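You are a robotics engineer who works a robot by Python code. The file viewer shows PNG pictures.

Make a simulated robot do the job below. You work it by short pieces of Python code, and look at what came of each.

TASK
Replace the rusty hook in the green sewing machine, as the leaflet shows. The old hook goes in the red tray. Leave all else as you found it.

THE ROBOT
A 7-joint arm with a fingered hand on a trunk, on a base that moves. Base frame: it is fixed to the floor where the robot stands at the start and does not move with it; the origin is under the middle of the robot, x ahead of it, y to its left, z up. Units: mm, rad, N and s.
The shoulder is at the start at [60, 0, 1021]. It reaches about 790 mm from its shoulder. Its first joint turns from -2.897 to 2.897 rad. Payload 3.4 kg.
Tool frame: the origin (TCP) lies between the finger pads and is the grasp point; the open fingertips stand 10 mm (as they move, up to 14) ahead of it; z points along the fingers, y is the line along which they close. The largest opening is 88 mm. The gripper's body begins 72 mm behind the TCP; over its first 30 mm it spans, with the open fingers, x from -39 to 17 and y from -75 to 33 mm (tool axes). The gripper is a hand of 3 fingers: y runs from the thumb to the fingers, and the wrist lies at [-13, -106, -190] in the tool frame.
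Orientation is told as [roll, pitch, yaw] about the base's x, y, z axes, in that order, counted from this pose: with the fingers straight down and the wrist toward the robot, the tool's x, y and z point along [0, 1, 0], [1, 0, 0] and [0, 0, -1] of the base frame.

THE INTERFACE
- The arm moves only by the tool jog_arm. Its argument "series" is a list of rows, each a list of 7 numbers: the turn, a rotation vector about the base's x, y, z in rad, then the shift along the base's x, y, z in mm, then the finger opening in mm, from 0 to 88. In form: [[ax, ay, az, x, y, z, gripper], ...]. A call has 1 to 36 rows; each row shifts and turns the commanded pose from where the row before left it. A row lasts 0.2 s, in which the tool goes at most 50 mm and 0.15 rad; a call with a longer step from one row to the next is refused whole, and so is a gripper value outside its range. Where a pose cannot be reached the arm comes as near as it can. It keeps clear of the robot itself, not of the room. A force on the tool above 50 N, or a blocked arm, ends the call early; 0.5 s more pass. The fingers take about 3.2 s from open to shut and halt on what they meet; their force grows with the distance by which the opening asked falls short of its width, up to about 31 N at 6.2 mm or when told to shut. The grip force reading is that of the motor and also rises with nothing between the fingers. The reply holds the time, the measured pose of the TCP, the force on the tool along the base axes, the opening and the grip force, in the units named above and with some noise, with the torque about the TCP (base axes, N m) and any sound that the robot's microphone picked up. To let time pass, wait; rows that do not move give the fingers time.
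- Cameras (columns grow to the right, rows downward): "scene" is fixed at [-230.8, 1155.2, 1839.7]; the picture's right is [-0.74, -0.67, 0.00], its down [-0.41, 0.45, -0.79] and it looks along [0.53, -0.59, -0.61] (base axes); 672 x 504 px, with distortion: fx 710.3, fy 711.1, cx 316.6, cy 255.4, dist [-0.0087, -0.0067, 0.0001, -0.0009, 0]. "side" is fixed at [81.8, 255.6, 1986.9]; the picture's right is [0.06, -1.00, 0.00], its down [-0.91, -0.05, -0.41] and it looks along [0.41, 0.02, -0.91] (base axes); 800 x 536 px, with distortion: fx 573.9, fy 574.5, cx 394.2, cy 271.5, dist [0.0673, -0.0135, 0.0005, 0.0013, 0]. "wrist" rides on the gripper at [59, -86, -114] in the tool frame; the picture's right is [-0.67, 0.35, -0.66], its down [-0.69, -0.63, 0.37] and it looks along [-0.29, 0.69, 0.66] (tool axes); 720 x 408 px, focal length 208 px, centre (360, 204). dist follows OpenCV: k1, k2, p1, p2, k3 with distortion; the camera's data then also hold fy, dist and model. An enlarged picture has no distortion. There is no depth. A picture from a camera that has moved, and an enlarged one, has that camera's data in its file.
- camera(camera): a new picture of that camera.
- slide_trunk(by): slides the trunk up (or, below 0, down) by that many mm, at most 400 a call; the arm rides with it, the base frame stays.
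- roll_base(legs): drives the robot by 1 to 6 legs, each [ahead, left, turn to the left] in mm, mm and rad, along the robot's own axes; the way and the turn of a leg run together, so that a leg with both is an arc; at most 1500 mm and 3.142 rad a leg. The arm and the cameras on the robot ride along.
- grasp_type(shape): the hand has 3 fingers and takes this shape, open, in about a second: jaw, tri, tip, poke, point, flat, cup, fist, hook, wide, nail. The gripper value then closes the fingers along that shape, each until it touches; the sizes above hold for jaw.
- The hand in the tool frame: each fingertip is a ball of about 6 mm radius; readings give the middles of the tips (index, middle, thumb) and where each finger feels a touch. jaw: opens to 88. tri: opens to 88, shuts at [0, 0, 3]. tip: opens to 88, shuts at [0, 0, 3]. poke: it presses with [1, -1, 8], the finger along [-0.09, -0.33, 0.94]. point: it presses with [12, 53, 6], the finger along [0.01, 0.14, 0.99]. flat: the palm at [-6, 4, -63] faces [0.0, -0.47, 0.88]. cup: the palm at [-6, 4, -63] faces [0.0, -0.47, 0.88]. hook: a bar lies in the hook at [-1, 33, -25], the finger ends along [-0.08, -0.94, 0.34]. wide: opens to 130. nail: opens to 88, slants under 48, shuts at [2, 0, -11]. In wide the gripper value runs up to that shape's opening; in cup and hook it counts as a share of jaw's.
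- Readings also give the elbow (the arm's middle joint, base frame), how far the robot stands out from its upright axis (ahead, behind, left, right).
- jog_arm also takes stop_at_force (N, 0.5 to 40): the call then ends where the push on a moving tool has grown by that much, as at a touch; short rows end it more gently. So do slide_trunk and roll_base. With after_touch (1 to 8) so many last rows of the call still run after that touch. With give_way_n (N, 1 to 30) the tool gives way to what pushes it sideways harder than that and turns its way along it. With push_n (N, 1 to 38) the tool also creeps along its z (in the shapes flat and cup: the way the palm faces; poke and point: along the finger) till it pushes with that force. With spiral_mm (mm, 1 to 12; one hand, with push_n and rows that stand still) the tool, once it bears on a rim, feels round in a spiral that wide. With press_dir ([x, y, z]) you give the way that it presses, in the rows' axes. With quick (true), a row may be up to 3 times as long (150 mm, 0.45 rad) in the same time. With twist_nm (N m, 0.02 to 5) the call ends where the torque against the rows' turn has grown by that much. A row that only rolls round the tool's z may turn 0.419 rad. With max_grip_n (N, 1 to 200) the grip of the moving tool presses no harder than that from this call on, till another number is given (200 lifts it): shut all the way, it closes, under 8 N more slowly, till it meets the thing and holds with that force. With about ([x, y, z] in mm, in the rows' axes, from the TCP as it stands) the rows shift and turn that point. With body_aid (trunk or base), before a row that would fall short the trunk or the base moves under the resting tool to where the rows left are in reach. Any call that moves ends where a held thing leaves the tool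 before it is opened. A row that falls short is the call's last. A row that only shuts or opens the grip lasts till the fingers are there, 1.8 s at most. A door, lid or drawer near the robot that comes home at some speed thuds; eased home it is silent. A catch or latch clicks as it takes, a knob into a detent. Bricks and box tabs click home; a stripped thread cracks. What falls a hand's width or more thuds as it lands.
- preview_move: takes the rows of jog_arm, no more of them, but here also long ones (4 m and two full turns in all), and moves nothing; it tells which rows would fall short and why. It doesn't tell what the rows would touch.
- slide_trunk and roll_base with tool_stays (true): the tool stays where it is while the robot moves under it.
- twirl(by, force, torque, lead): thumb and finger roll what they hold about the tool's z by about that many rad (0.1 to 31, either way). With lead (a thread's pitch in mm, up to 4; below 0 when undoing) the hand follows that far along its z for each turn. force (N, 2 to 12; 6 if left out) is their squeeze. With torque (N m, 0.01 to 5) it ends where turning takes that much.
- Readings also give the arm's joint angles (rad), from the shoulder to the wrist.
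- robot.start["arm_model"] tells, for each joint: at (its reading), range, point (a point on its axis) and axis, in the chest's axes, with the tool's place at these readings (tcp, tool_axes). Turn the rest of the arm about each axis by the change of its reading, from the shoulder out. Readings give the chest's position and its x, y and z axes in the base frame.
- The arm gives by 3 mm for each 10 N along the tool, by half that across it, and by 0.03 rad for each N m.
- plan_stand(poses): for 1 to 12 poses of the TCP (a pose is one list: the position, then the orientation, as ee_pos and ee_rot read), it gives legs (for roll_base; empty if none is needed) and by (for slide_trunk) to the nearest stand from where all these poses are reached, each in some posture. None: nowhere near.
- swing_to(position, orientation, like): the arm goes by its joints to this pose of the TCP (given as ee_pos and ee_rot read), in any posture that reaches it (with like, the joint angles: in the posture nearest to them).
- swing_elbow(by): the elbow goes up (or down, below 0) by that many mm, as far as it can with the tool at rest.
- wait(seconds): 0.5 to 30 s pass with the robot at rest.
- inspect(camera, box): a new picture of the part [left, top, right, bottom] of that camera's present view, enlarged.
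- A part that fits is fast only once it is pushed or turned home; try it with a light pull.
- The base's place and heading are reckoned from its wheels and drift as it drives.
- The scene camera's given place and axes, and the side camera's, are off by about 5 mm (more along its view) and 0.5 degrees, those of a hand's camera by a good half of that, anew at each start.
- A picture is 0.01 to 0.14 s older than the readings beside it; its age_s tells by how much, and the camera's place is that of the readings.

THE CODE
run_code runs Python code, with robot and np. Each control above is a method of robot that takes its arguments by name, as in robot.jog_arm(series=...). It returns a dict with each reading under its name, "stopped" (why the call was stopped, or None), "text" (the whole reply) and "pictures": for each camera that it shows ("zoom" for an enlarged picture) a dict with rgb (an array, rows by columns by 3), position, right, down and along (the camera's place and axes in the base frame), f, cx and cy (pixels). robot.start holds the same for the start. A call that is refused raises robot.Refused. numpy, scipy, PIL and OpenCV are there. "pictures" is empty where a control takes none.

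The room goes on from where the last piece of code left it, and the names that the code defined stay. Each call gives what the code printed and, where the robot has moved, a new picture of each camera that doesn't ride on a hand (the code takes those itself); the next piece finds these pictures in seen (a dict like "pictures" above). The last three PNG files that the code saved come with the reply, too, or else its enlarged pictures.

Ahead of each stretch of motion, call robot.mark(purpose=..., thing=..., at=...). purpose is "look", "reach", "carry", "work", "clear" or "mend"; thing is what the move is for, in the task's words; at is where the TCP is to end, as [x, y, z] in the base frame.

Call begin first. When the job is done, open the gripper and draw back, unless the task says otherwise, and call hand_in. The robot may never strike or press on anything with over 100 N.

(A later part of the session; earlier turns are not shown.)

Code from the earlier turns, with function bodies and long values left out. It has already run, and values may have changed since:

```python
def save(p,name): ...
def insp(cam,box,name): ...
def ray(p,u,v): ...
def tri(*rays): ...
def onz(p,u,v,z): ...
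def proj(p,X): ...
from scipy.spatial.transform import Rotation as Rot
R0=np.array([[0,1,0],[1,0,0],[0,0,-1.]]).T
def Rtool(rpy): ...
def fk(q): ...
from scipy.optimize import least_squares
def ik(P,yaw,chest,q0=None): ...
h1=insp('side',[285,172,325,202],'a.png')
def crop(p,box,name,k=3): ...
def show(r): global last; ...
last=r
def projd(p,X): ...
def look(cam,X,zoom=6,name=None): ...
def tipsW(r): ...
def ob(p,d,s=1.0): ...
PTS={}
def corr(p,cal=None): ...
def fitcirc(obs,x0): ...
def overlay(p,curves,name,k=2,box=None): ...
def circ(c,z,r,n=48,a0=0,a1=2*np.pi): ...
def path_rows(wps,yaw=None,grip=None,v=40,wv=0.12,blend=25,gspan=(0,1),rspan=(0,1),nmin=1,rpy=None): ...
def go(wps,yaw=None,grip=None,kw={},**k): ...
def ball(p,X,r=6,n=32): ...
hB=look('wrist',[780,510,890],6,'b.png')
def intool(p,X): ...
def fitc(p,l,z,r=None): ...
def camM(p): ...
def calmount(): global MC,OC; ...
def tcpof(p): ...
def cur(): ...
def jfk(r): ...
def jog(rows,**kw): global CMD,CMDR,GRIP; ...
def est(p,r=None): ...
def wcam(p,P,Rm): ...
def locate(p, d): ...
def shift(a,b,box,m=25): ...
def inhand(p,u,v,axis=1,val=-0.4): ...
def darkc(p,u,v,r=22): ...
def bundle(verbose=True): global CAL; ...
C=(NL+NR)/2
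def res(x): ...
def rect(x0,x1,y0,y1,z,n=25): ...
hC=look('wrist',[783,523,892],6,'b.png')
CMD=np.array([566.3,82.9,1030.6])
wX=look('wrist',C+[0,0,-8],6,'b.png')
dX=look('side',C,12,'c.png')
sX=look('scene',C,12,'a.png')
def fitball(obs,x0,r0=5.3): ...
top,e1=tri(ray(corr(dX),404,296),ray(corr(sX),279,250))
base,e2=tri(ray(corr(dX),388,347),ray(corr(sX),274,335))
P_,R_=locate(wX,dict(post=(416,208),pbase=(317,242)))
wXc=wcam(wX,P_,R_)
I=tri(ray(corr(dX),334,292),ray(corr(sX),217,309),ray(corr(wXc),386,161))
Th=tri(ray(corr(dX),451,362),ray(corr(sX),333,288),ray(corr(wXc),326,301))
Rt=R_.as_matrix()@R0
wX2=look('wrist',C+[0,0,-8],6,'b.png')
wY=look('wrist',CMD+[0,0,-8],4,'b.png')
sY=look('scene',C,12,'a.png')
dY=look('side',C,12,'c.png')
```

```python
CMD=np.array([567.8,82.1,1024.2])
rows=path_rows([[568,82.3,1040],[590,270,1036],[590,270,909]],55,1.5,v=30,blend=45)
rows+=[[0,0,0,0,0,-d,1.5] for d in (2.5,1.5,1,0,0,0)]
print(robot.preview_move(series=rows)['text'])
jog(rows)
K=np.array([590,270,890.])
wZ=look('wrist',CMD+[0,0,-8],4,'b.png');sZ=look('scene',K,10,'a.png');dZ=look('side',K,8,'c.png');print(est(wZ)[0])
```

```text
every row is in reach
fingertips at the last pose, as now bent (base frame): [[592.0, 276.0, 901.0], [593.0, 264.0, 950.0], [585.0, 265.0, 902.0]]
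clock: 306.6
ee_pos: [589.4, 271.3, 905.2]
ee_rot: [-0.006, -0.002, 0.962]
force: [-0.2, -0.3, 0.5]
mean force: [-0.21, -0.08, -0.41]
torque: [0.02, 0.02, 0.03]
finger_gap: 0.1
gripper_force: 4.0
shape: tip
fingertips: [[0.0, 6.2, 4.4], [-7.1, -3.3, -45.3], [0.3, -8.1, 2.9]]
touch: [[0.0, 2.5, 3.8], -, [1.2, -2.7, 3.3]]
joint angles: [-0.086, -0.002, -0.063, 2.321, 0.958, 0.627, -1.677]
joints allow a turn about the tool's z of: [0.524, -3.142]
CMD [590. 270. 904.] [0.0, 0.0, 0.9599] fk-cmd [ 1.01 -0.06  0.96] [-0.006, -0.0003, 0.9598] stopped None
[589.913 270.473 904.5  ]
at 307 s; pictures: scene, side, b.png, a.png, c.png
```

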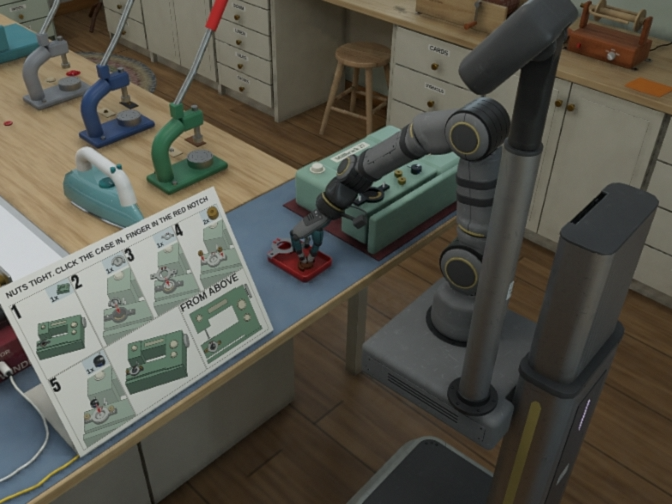

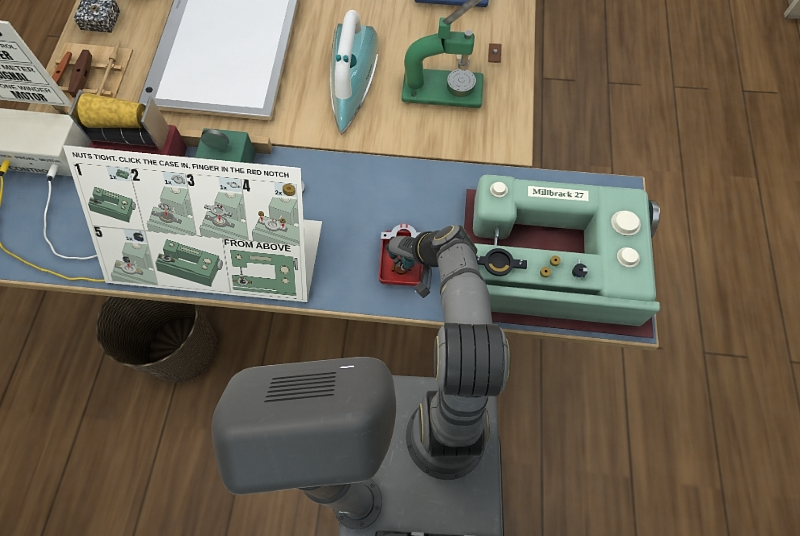

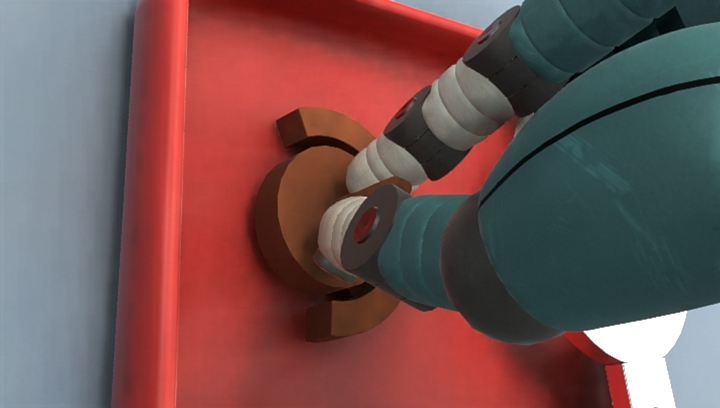

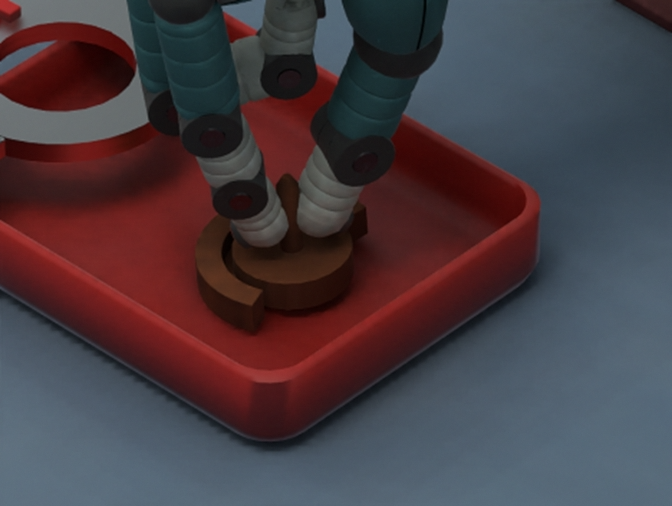

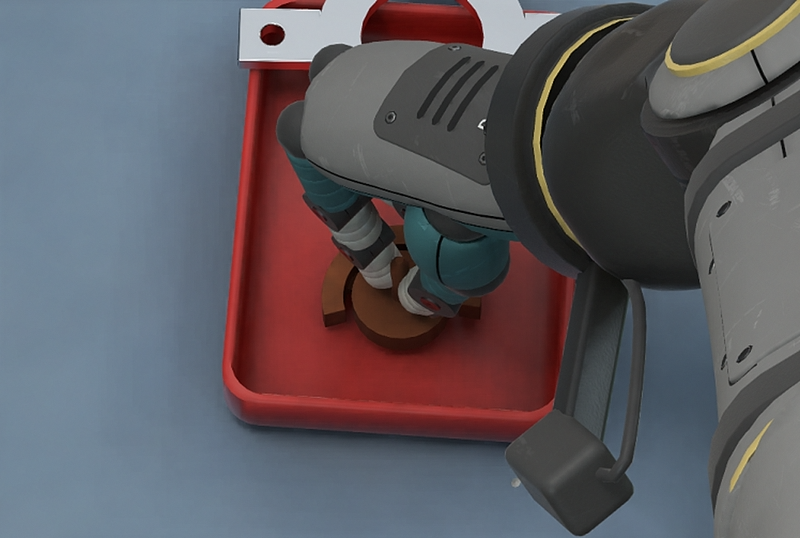

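```python
for nm,(w_,s_,d_),pts in [('lifted',(wY,sY,dY),[('top',(418,191),(280,157),(417,236)),('Lout',(306,117),(238,311),(275,327)),('Lin',(316,147),(249,292),(310,320))]),('tray',(wZ,sZ,dZ),[('top',(409,186),(288,175),(398,260)),('Lout',(298,109),(252,306),(324,316)),('Lin',(307,137),(262,290),(345,311))])]:
    for n,a,b,c in pts: print(nm,n,tri(ray(corr(w_),*a),ray(corr(s_),*b),ray(corr(d_),*c)))
jog([[0,0,0,0,0,-1.0,1.5],[0,0,0,0,0,-0.6,1.5],[0,0,0,0,0,0,1.5],[0,0,0,0,0,0,1.5]])
robot.mark(purpose='clear',thing='rusty hook',at=[590,270,940])
jog([[0,0,0,0,0,0,18],[0,0,0,0,0,0,18]])
sZ2=look('scene',K,10,'a.png');dZ2=look('side',K,8);wZ2=look('wrist',CMD+[0,0,-8],4,'c.png')
hD=look('wrist',[783,523,892],6,'b.png')
```

```text
lifted top (array([ 567.33 ,   83.528, 1031.211]), [0.47808864164670967, 0.3260805280409905, 0.26004811325026783])
lifted Lout (array([ 560.708,  102.442, 1009.721]), [0.28797585620970134, 0.34439831662777404, 0.21715467808002187])
lifted Lin (array([ 562.387,   96.819, 1010.156]), [0.3690325752079353, 0.1188486271889431, 0.4388592412738333])
tray top (array([589.139, 271.754, 911.045]), [0.41900904202667905, 0.15270763567143103, 0.3592027385197218])
tray Lout (array([581.809, 290.827, 890.377]), [0.33031861294449055, 0.19614022371731057, 0.20537281195160256])
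tray Lin (array([583.602, 285.506, 890.502]), [0.4439198440332069, 0.39868245720041, 0.2832279715687497])
clock: 307.5
ee_pos: [589.5, 270.6, 903.9]
ee_rot: [-0.006, -0.002, 0.962]
force: [0.2, 0.1, 0.3]
mean force: [-0.13, -0.34, 0.45]
torque: [0.02, -0.02, 0.0]
finger_gap: 0.1
gripper_force: 4.2
shape: tip
fingertips: [[0.0, 6.2, 4.4], [-7.1, -3.3, -45.3], [0.3, -8.1, 2.9]]
touch: [[1.4, 2.5, 4.0], -, [0.6, -2.9, 3.3]]
joint angles: [-0.086, 0.002, -0.063, 2.323, 0.963, 0.625, -1.684]
joints allow a turn about the tool's z of: [0.524, -3.142]
CMD [590.  270.  902.4] [0.0, 0.0, 0.9599] fk-cmd [ 0.56 -0.05  0.82] [-0.0049, 0.0008, 0.9608] stopped None
clock: 309.3
ee_pos: [589.5, 270.6, 903.9]
ee_rot: [-0.006, -0.002, 0.962]
force: [-1.0, 0.0, 1.0]
mean force: [-0.06, 0.14, 0.13]
torque: [0.02, 0.01, 0.01]
finger_gap: 16.9
gripper_force: 0.1
shape: tip
fingertips: [[0.3, 14.7, 2.4], [-7.1, -3.7, -41.0], [-0.4, -15.9, 2.9]]
joint angles: [-0.086, 0.002, -0.063, 2.323, 0.963, 0.625, -1.684]
joints allow a turn about the tool's z of: [0.524, -3.142]
CMD [590.  270.  902.4] [0.0, 0.0, 0.9599] fk-cmd [ 0.56 -0.05  0.82] [-0.0049, 0.0008, 0.9608] stopped None
at 309 s; pictures: scene, side, a.png, c.png, b.png
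```

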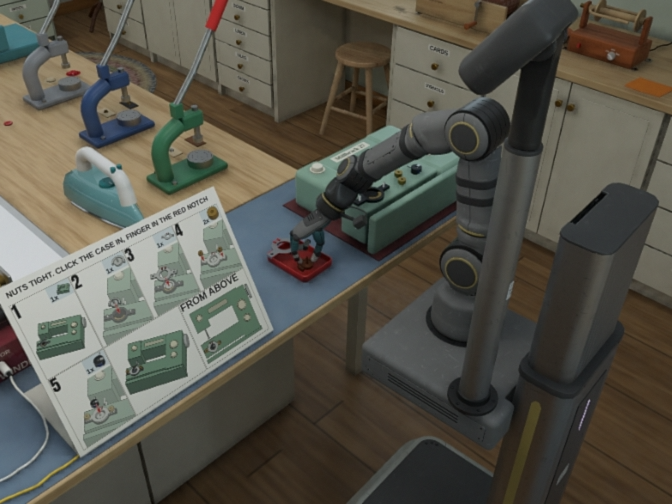

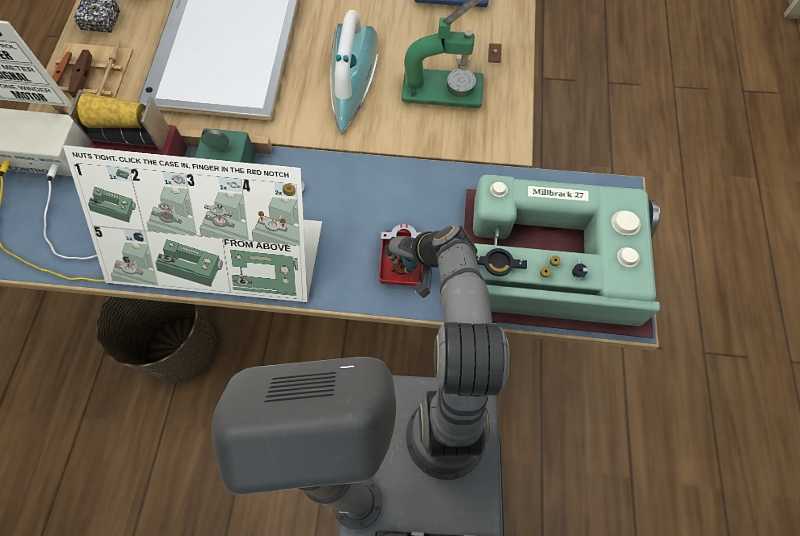

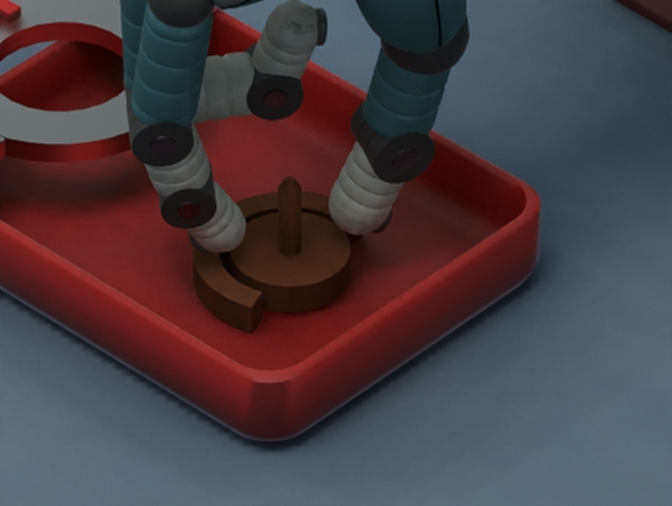

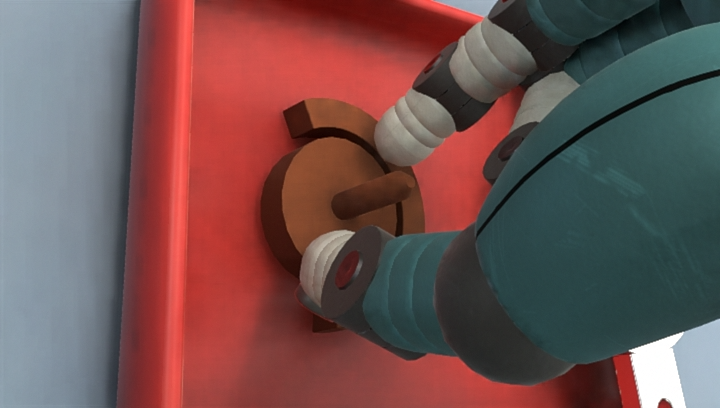

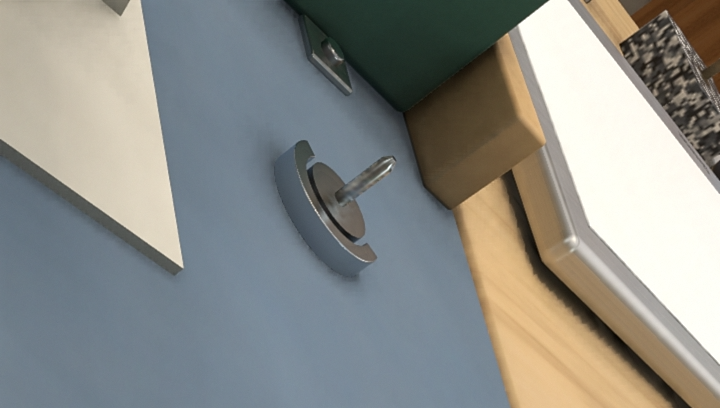

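```python
HA=np.radians(105.5)
HK={'top':[0,0,19.6],'base':[0,0,0],'Lout':[21*np.cos(HA),21*np.sin(HA),0],'Lin':[15.2*np.cos(HA),15.2*np.sin(HA),0],'Rout':[21*np.cos(HA),-21*np.sin(HA),0],'Rin':[15.2*np.cos(HA),-15.2*np.sin(HA),0]}
for k in ('Lout','Lin','Rout','Rin'): HK[k+'b']=[HK[k][0],HK[k][1],-7]
def hookR(x): return Rot.from_rotvec([x[4],x[5],0])*Rot.from_rotvec([0,0,x[3]])
def fithook(obs,x0,flat=False,edges=[]):
    def res(x):
        Rm=hookR(x);out=[]
        for p,d in obs:
            for n,uv in d.items(): out+=list(proj(corr(p),x[:3]+Rm.apply(HK[n]))-uv)
        for p,rad,z,l in edges:
            q=corr(p);sc_=q['f']/np.linalg.norm(x[:3]-q['position'])
            for u,v in l:
                o,d=ray(q,u,v);o=Rm.inv().apply(o-x[:3]);d=Rm.inv().apply(d);X=o+d*(z-o[2])/d[2];out.append((np.hypot(*X[:2])-rad)*sc_*0.8)
        if flat: out+=list(x[4:]*1e4)
        return np.array(out)
    s=least_squares(res,x0,x_scale=[1,1,1,.03,.03,.03]);print('hook',s.x[:3],'yaw',np.degrees(s.x[3]).round(1),'tilt',s.x[4:],'rms',np.sqrt((s.fun**2).mean()).round(2));return s.x
def hookcurves(x):
    Rm=hookR(x);c=[circ([0,0],0,21,40,-HA,HA),circ([0,0],0,15.2,30,-HA,HA),circ([0,0],0,13,40),circ([0,0],-7,21,40,-HA,HA),circ([0,0],-7,13,40),circ([0,0],19.6,1,6)]
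    return [x[:3]+Rm.apply(a) for a in c]
NH=fithook([(hC,dict(top=(391,134),Rout=(285,125),Rin=(299,146),Lin=(380,256),Lout=(396,273))),(hD,dict(top=(393,158.5),Rout=(306,140),Rin=(315,155),Lin=(367,243),Lout=(378,258))),(hB,dict(top=(384,158),Rout=(336.5,147),Rin=(341,157),Lin=(373.5,215),Lout=(381,224.5)))],[783,523,887,-2.37,0,0],True,[(h1,21,0,[(392.5,252),(374,200),(376,315)])])
overlay(hC,hookcurves(NH),'a.png',3,(220,100,440,330))
print('green box',tri(ray(corr(hC),434,85),ray(corr(hD),402,111),ray(corr(hB),452,145)),'wood',tri(ray(corr(hC),505,208),ray(corr(hD),450,210),ray(corr(hB),483,213)),'foot',tri(ray(corr(hC),104,311),ray(corr(hD),183,268),ray(corr(hB),210,203)))
rows=path_rows([[590,270,950],[NH[0]-15,400,950],[NH[0],NH[1],945],[NH[0],NH[1],922]],62,18,v=35,blend=25)
print(robot.preview_move(series=rows)['text'])
chest=np.array(last['chest position'])
LE=np.array([PTS['botR']+(PTS['topR']-PTS['botR'])*t+[0.05*yy,yy,0] for t in np.linspace(0,1,30) for yy in np.linspace(0,200,21)])
def segd(a,b,X):
    t=np.clip((X-a)@(b-a)/((b-a)@(b-a)),0,1);return np.linalg.norm(X-a-np.outer(t,b-a),axis=1).min()
for yw in (50,55,62,68):
    q,e,pts=ik([NH[0],NH[1],902],np.radians(yw),chest,np.array(last['joint angles']));camp=np.array([NH[0],NH[1],945])+Rtool([0,0,np.radians(yw)])@OC
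    print(yw,q,round(e,1),pts[3],pts[5],'forearm clr',segd(pts[4],pts[5],LE).round(),'cam',np.linalg.norm(LE-camp,axis=1).min().round())
```

```text
hook [777.744 520.058 886.257] yaw -138.8 tilt [0. 0.] rms 2.73
green box (array([879.334, 640.827, 875.918]), [0.23330143122089816, 0.8363271351054855, 0.8721917669430118]) wood (array([900.362, 602.664, 874.738]), [0.37617941450573283, 0.5184248982290108, 0.14322890316172784]) foot (array([702.109, 459.736, 876.455]), [0.8775324060740318, 0.817726032585883, 0.43520894223562856])
every row is in reach
fingertips at the last pose, as now bent (base frame): [[784.0, 534.0, 920.0], [782.0, 514.0, 964.0], [770.0, 506.0, 920.0]]
50 [-0.448  0.917  0.135  0.961  0.187  0.668 -0.488] 0.0 [ 458.141  270.196 1151.672] [ 719.38   430.751 1091.73 ] forearm clr 62.0 cam 60.0
55 [-0.416  0.947  0.177  0.914  0.213  0.717 -0.603] 0.0 [ 464.106  266.435 1145.02 ] [ 727.382  426.005 1091.729] forearm clr 70.0 cam 62.0
62 [-0.379  1.002  0.235  0.825  0.229  0.803 -0.745] 0.0 [ 472.602  262.888 1132.614] [ 739.215  420.569 1091.728] forearm clr 80.0 cam 68.0
68 [-0.362  1.062  0.274  0.722  0.236  0.895 -0.852] 0.0 [ 479.531  262.628 1118.259] [ 749.819  417.087 1091.727] forearm clr 88.0 cam 73.0
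at 309 s; pictures: scene, side, a.png
```

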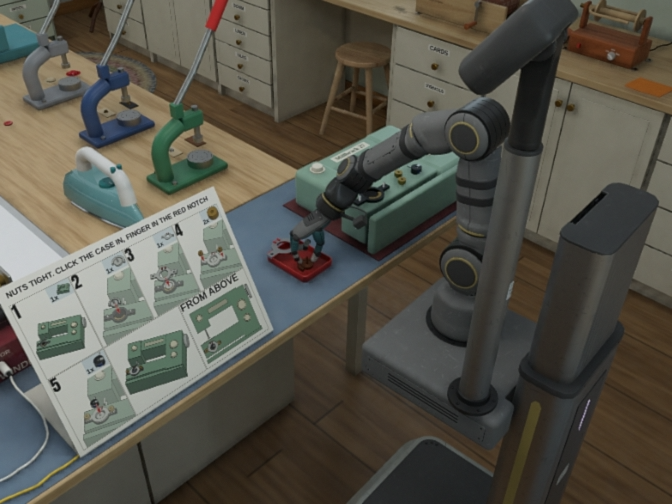

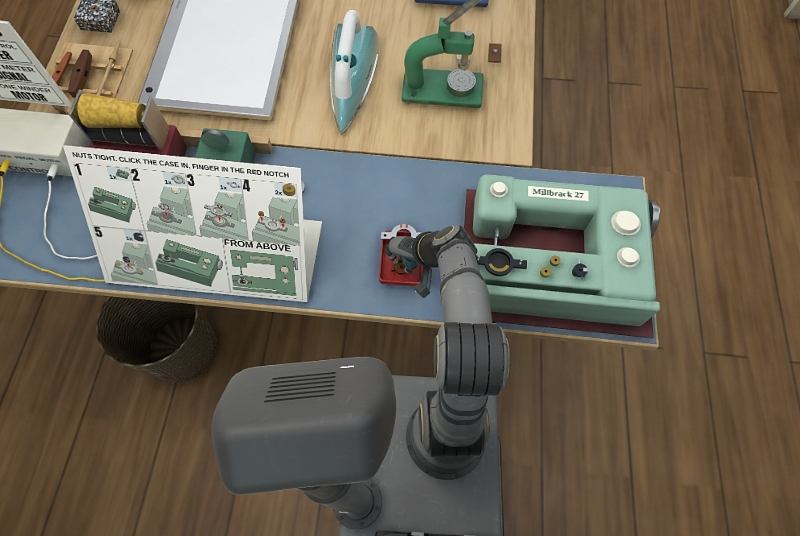

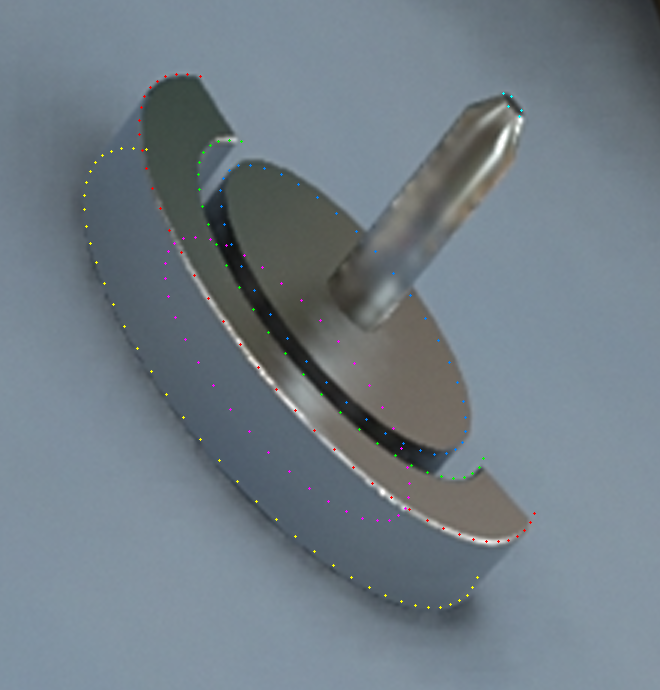

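```python
robot.mark(purpose='reach',thing='new hook',at=[779,521,899])
CMD=np.array([589.9,270.3,903.0])
rows=path_rows([[590,270,942],[775,385,935],[779,521,923]],60,18,v=36,blend=30)
print(len(rows),robot.preview_move(series=rows)['text'])
jog(rows)
hE=look('wrist',[779,521,896],4,'b.png');dE2=look('side',[720,470,1000],3,'c.png');print(est(hE)[0])
overlay(hE,hookcurves(NH),'a.png',2,(200,60,520,360))
```

```text
15 every row is in reach
fingertips at the last pose, as now bent (base frame): [[786.0, 534.0, 920.0], [783.0, 515.0, 964.0], [771.0, 507.0, 920.0]]
clock: 313.5
ee_pos: [779.5, 521.2, 923.8]
ee_rot: [0.001, 0.001, 1.046]
force: [0.9, 0.5, 0.0]
torque: [0.02, -0.02, 0.01]
finger_gap: 16.9
gripper_force: 0.1
shape: tip
fingertips: [[0.3, 14.7, 2.4], [-7.8, -3.0, -40.0], [-0.4, -15.9, 2.9]]
joint angles: [-0.504, 0.97, -0.066, 0.792, 0.503, 0.871, -0.784]
joints allow a turn about the tool's z of: [1.396, -0.175]
CMD [779. 521. 923.] [0.0, 0.0, 1.0472] fk-cmd [ 1.46 -0.86  1.89] [0.0007, 0.0013, 1.0451] stopped None
[779.65  520.183 924.033]
at 313 s; pictures: scene, side, b.png, c.png, a.png
```

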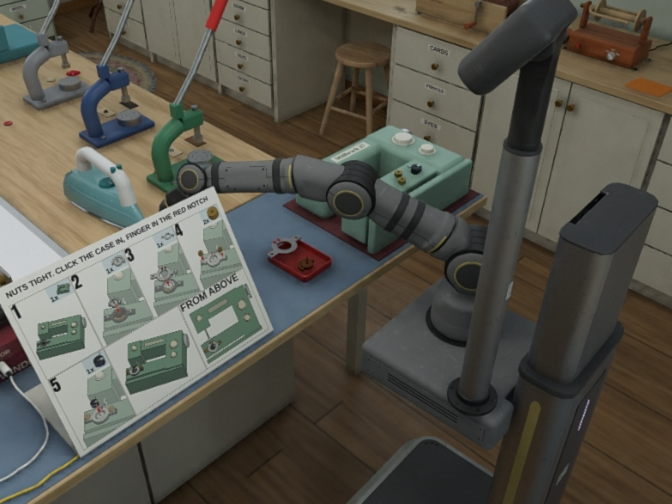

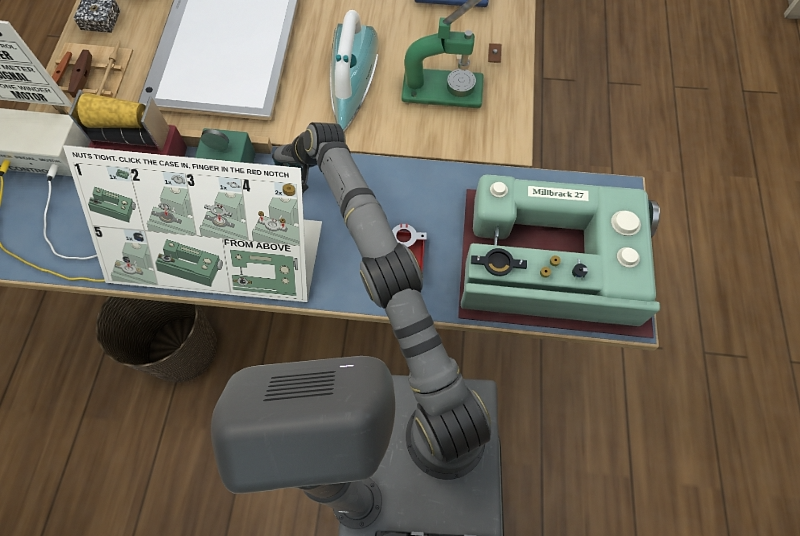

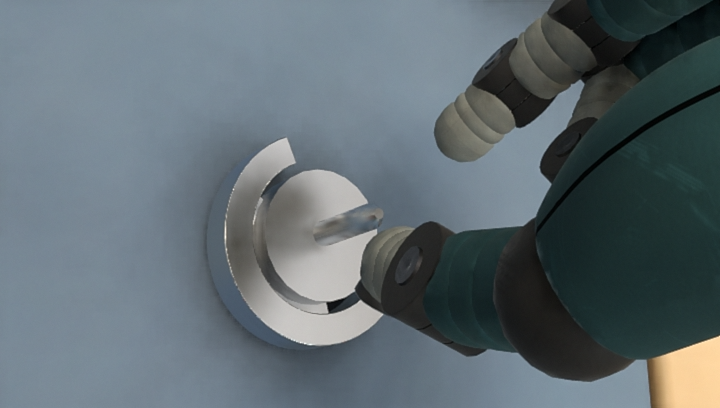

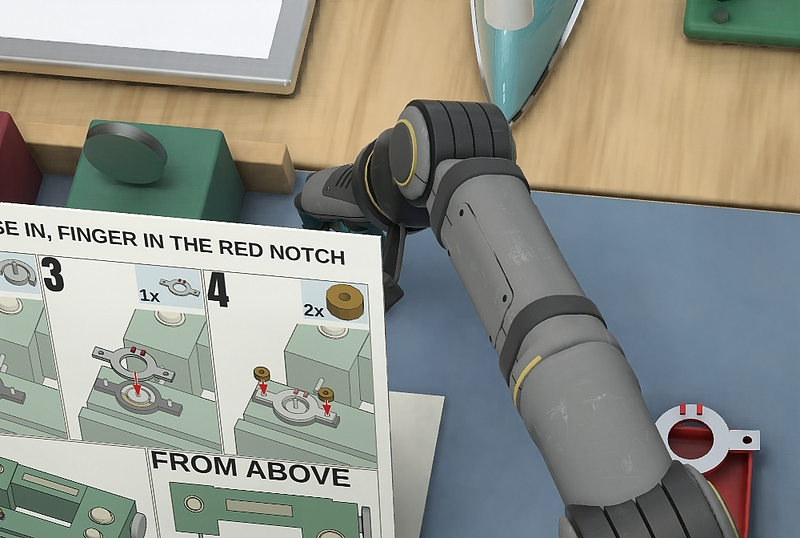

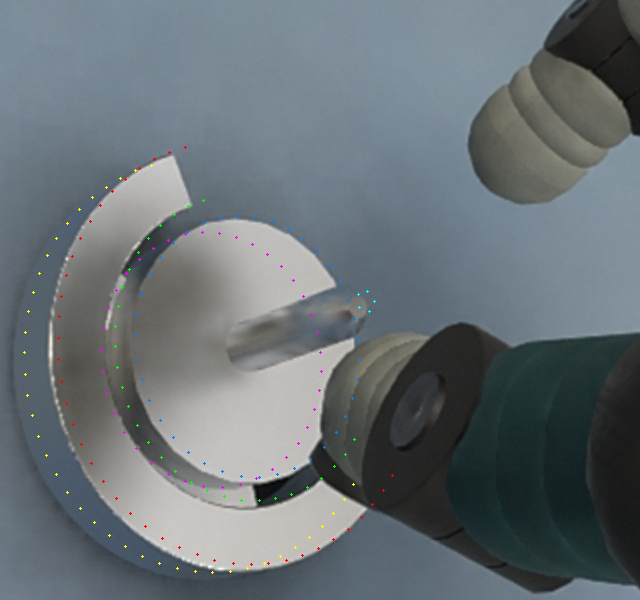

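```python
P_,R_=est(hE);hEc=wcam(hE,P_,R_)
obE=(hEc,dict(top=(380,213.5),Rout=(286.5,137.5),Rin=(295.5,162.5)))
edE=[(hEc,21,0,[(225,235),(250,160),(255,320),(313,345.5),(360,335)]),(hEc,13,0,[(265.5,230),(317,169.5),(322,302)])]
NH1=fithook([obE],NH,True,edE)
NH2=fithook([obE,(hC,dict(top=(391,134),Rout=(285,125),Rin=(299,146)))],NH,True,edE)
print(tri(ray(corr(sZ2),290,179),ray(corr(wZ2),412,183)))
```

```text
hook [776.9   519.255 887.36 ] yaw -136.8 tilt [0. 0.] rms 0.84
hook [777.292 519.446 886.613] yaw -137.0 tilt [0. 0.] rms 0.77
(array([588.347, 271.726, 910.336]), [0.1704039122414587, 0.17040391224154033])
at 313 s; pictures: none, as the robot has not moved
```

```python
NH=np.array([777.1,519.35,887.0,np.radians(-137),0,0])
CMD=0.75*P_+0.25*CMD
jog(path_rows([[778.1,518.9,900.4]],60,15,v=8)+[[0,0,0,0,0,0,10]]*2)
hF=look('wrist',[777.1,519.35,896],6,'b.png');P_,R_=est(hF);print(P_);hFc=wcam(hF,P_,R_)
overlay(hFc,hookcurves(NH),'a.png',2,(120,20,560,400))
```

```text
clock: 315.2
ee_pos: [777.6, 519.0, 899.8]
ee_rot: [0.001, 0.001, 1.046]
force: [0.1, 0.0, 0.7]
mean force: [0.07, -0.12, -0.24]
torque: [-0.03, 0.02, 0.02]
finger_gap: 9.5
gripper_force: 0.1
shape: tip
fingertips: [[0.0, 11.6, 2.6], [-7.8, -3.0, -40.0], [-0.1, -11.0, 3.6]]
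joint angles: [-0.517, 0.977, -0.091, 0.862, 0.562, 0.808, -0.843]
joints allow a turn about the tool's z of: [1.396, -0.349]
CMD [778.1 518.9 900.4] [0.0, 0.0, 1.0472] fk-cmd [ 1.47 -0.52 -0.33] [-0.0001, 0.0014, 1.0458] stopped None
[778.382 518.758 899.947]
at 315 s; pictures: scene, side, b.png, a.png
```

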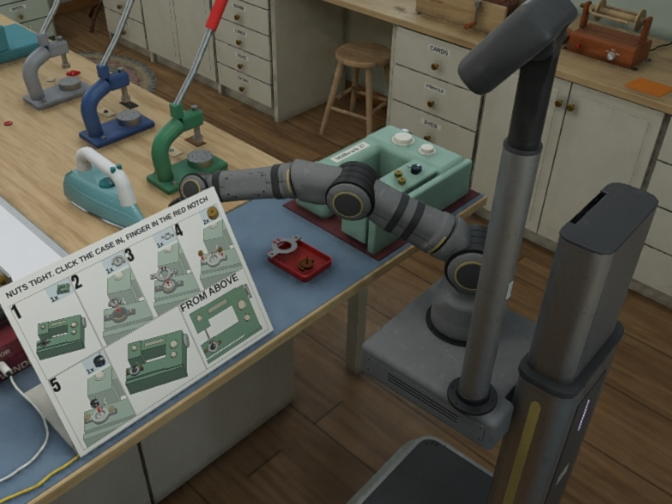

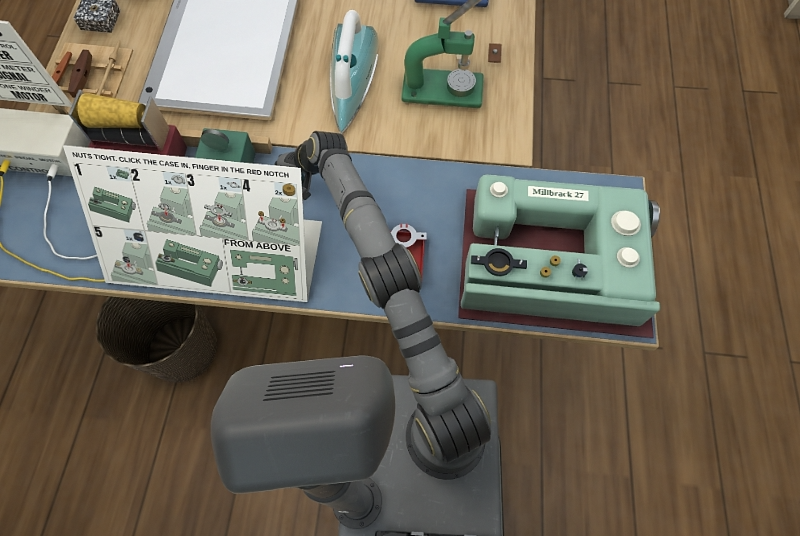

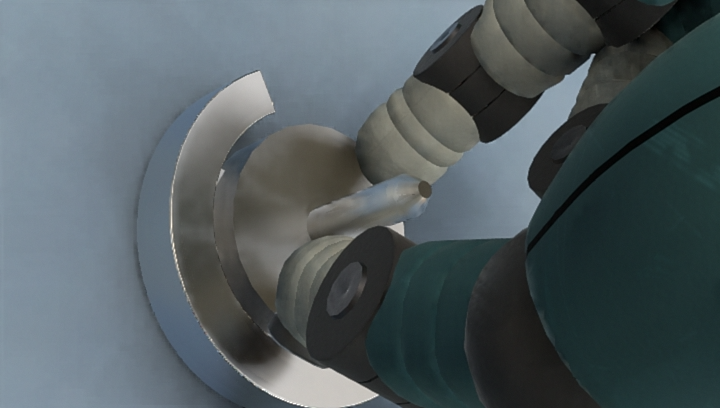

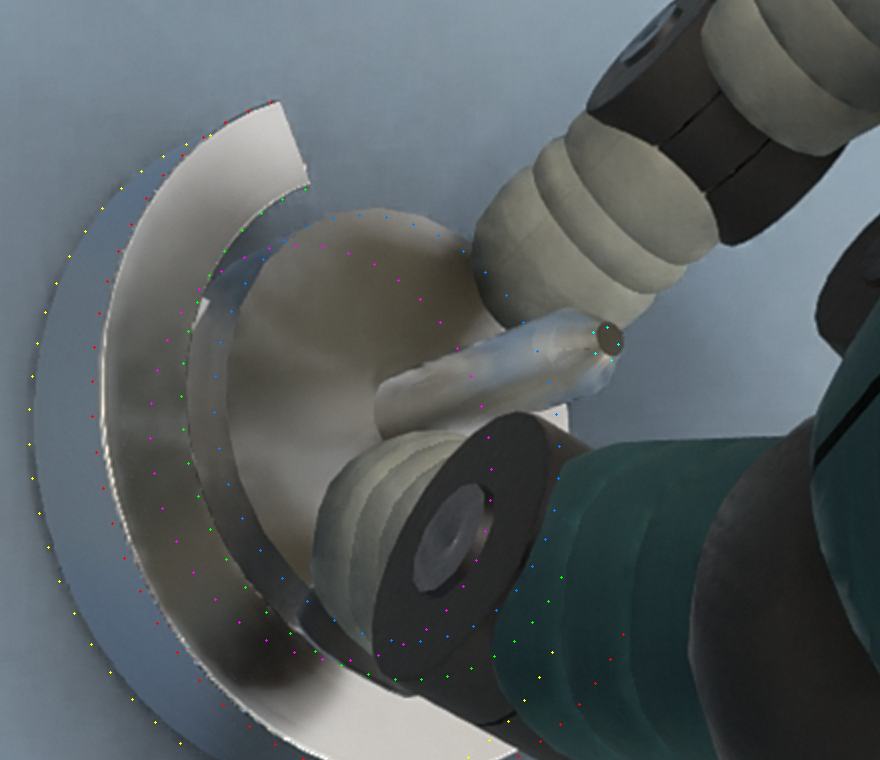

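```python
jog([[0,0,0,0,0,0,1.5]]*3,max_grip_n=5)
hG=look('wrist',[777.1,519.35,896],5,'a.png')
t_=last.get('touch')
if last['gripper_force']>2 and t_ and t_[0] and t_[2]:
    robot.mark(purpose='carry',thing='new hook',at=[610,368,900])
    jog([[0,0,0,0,0,d,1.5] for d in (1.5,3,5,6,4.5)])
    hH=look('wrist',CMD+[0,0,-4],5,'b.png');print(est(hH)[0])
```

```text
clock: 316.6
ee_pos: [777.5, 518.9, 900.0]
ee_rot: [0.001, 0.001, 1.046]
force: [1.3, -0.8, 0.8]
mean force: [-0.23, 0.15, 0.4]
torque: [-0.01, 0.03, -0.02]
finger_gap: 0.2
gripper_force: 2.5
shape: tip
fingertips: [[1.0, 6.1, 3.9], [-8.4, -3.6, -44.9], [0.2, -5.8, 3.3]]
touch: [[1.8, 2.3, 3.9], -, [1.6, -2.1, 3.6]]
joint angles: [-0.517, 0.977, -0.091, 0.862, 0.562, 0.808, -0.843]
joints allow a turn about the tool's z of: [1.396, -0.349]
CMD [778.1 518.9 900.4] [0.0, 0.0, 1.0472] fk-cmd [ 1.38 -0.51 -0.14] [-0.0001, 0.0013, 1.0458] stopped None
clock: 318.1
ee_pos: [777.9, 518.1, 920.2]
ee_rot: [0.001, 0.001, 1.046]
force: [1.0, 1.0, 0.2]
torque: [-0.02, 0.0, 0.02]
finger_gap: 0.2
gripper_force: 3.5
shape: tip
fingertips: [[1.0, 6.1, 3.9], [-6.9, -3.0, -46.1], [0.2, -5.8, 3.3]]
touch: [[0.5, 3.8, 3.6], -, [0.4, -1.4, 2.4]]
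joint angles: [-0.518, 0.958, -0.099, 0.831, 0.548, 0.853, -0.815]
joints allow a turn about the tool's z of: [1.396, -0.175]
CMD [778.1 518.9 920.4] [0.0, 0.0, 1.0472] fk-cmd [ 1.71 -1.09 -0.18] [0.0, 0.0003, 1.0456] stopped None
[778.398 517.621 919.853]
at 318 s; pictures: scene, side, a.png, b.png
```

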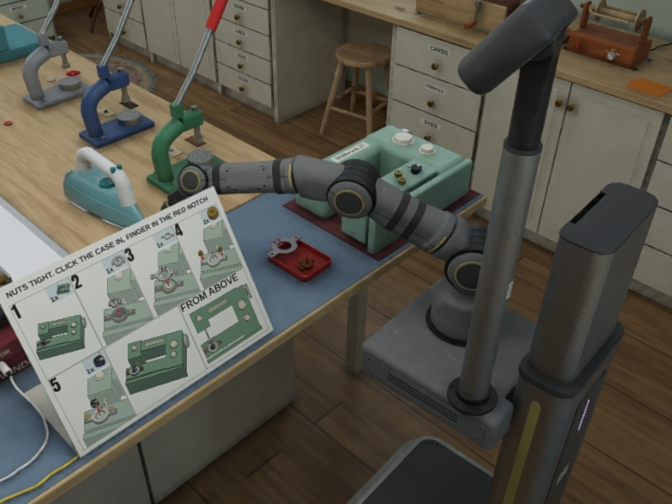

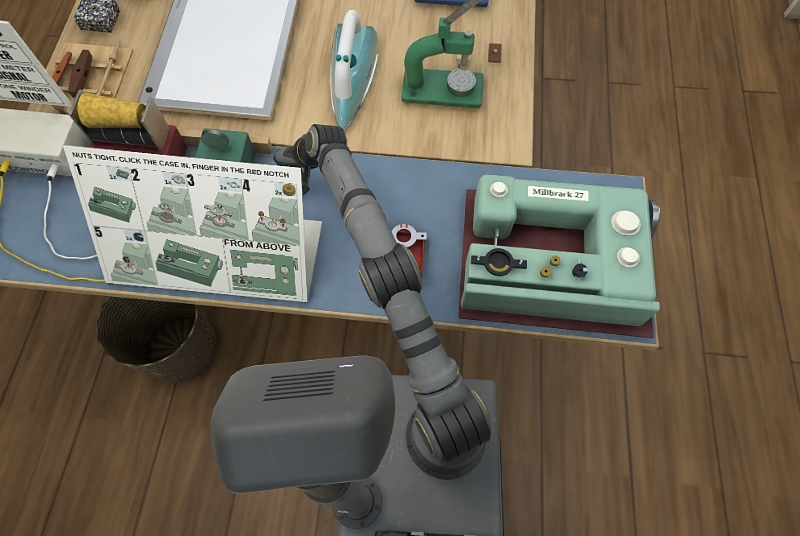

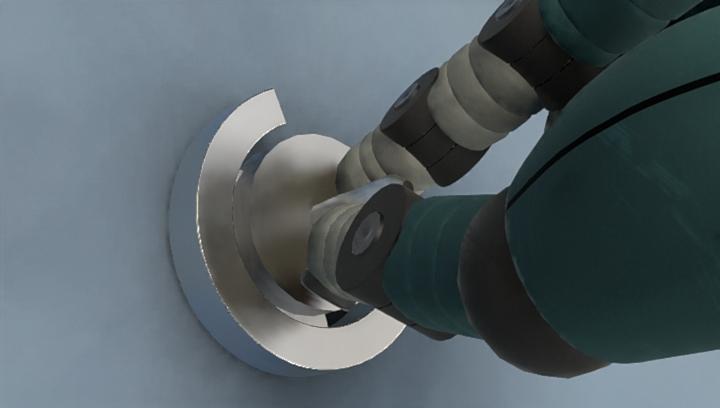

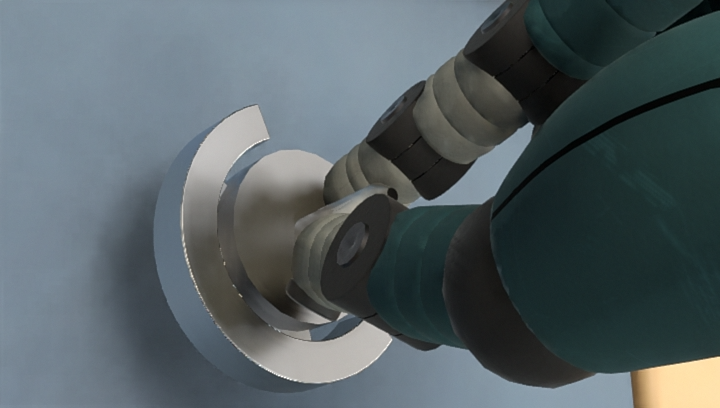

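```python
CMD=np.array([778.3,518.2,920.0])
rows=path_rows([[768,385,926],[625,372,924],[625,372,905]],155,1.5,v=30,blend=45,rspan=(0.25,0.97),wv=0.135)
rows+=[[0,0,0,0,0,-d,1.5] for d in (2.5,1.5,0.9,0,0,0)]
pv=robot.preview_move(series=rows+[[0,0,-0.45,0,0,0,18]]*4);print(len(rows),pv['text'])
if 'every row is in reach' in pv['text']:
    jog(rows)
    K=np.array([625,372,890.])
    w2=look('wrist',CMD+[0,0,-4],5,'b.png');s2_=look('scene',K,10,'a.png');print(est(w2)[0])
```

```text
30 every row is in reach
fingertips at the last pose, as now bent (base frame): [[627.0, 378.0, 896.0], [628.0, 366.0, 946.0], [620.0, 368.0, 897.0]]
clock: 324.6
ee_pos: [625.7, 372.7, 900.3]
ee_rot: [-0.002, 0.001, 2.704]
force: [-0.3, 0.5, 0.2]
mean force: [0.06, 0.09, 0.35]
torque: [0.0, 0.04, 0.01]
finger_gap: 0.2
gripper_force: 2.7
shape: tip
fingertips: [[1.0, 6.1, 3.9], [-8.3, -3.4, -45.2], [-0.5, -7.0, 3.2]]
touch: [[0.7, 2.1, 4.5], -, [2.4, -3.5, 2.7]]
joint angles: [-0.195, 0.768, 0.23, 1.237, 0.307, 1.599, -2.363]
joints allow a turn about the tool's z of: [1.92, -1.222]
CMD [625.  372.  900.1] [0.0, 0.0, 2.7053] fk-cmd [ 1.18 -0.18  0.48] [-0.0013, 0.0011, 2.7049] stopped None
[625.342 372.229 900.165]
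at 325 s; pictures: scene, side, b.png, a.png
```

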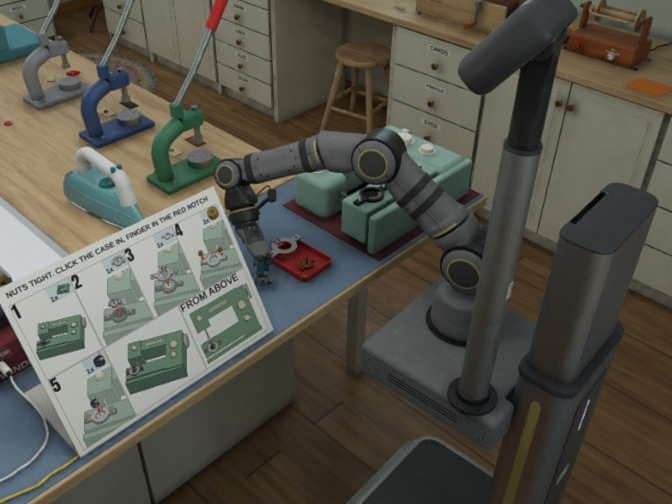

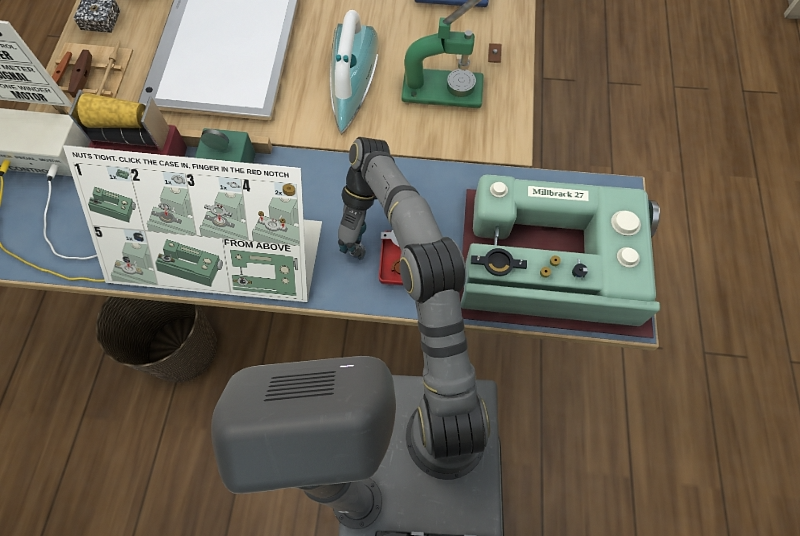

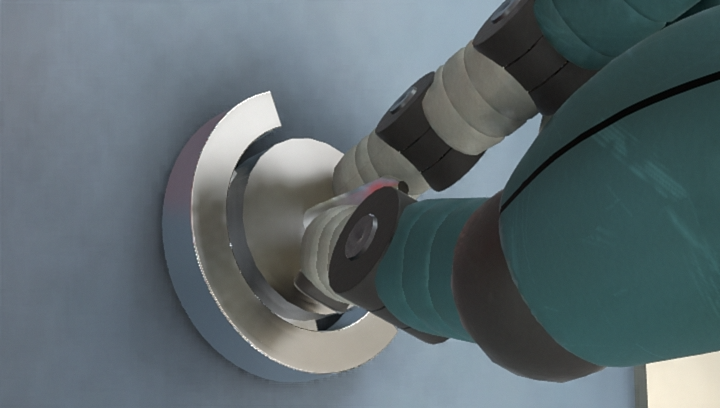

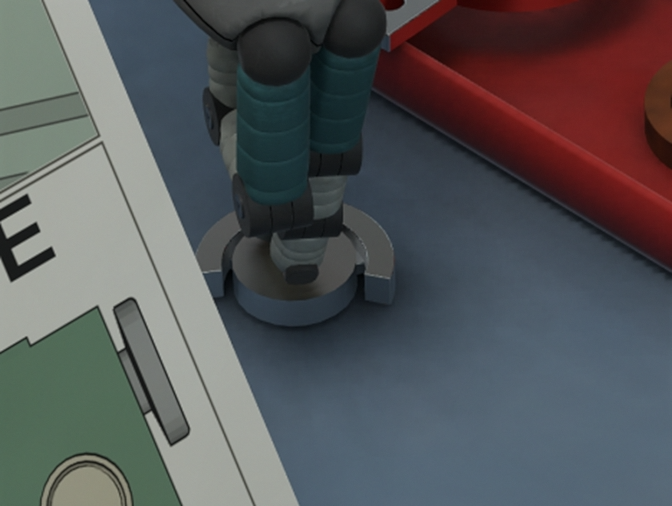

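```python
robot.mark(purpose='reach',thing='new hook',at=[625,371,901])
jog([[0,0,0,0,0,-0.3,16],[0,0,0,0,0,0,16]])
w3=look('wrist',CMD+[0,0,-4],5,'b.png');s3=look('scene',K,10,'a.png');d3=look('side',K,12,'c.png');print(est(w3)[0])
```

```text
clock: 326.1
ee_pos: [623.8, 372.7, 899.3]
ee_rot: [-0.002, 0.001, 2.704]
force: [-0.4, -0.4, 0.2]
torque: [0.02, 0.0, 0.02]
finger_gap: 15.9
gripper_force: 0.1
shape: tip
fingertips: [[0.0, 13.6, 4.7], [-6.4, -2.9, -40.4], [-0.5, -14.9, 1.3]]
joint angles: [-0.195, 0.77, 0.23, 1.239, 0.307, 1.597, -2.365]
joints allow a turn about the tool's z of: [1.92, -1.222]
CMD [625.  372.  899.8] [0.0, 0.0, 2.7053] fk-cmd [ 0.77 -0.17 -0.63] [-0.001, -0.0005, 2.706] stopped None
[624.244 372.003 899.49 ]
at 326 s; pictures: scene, side, b.png, a.png, c.png
```

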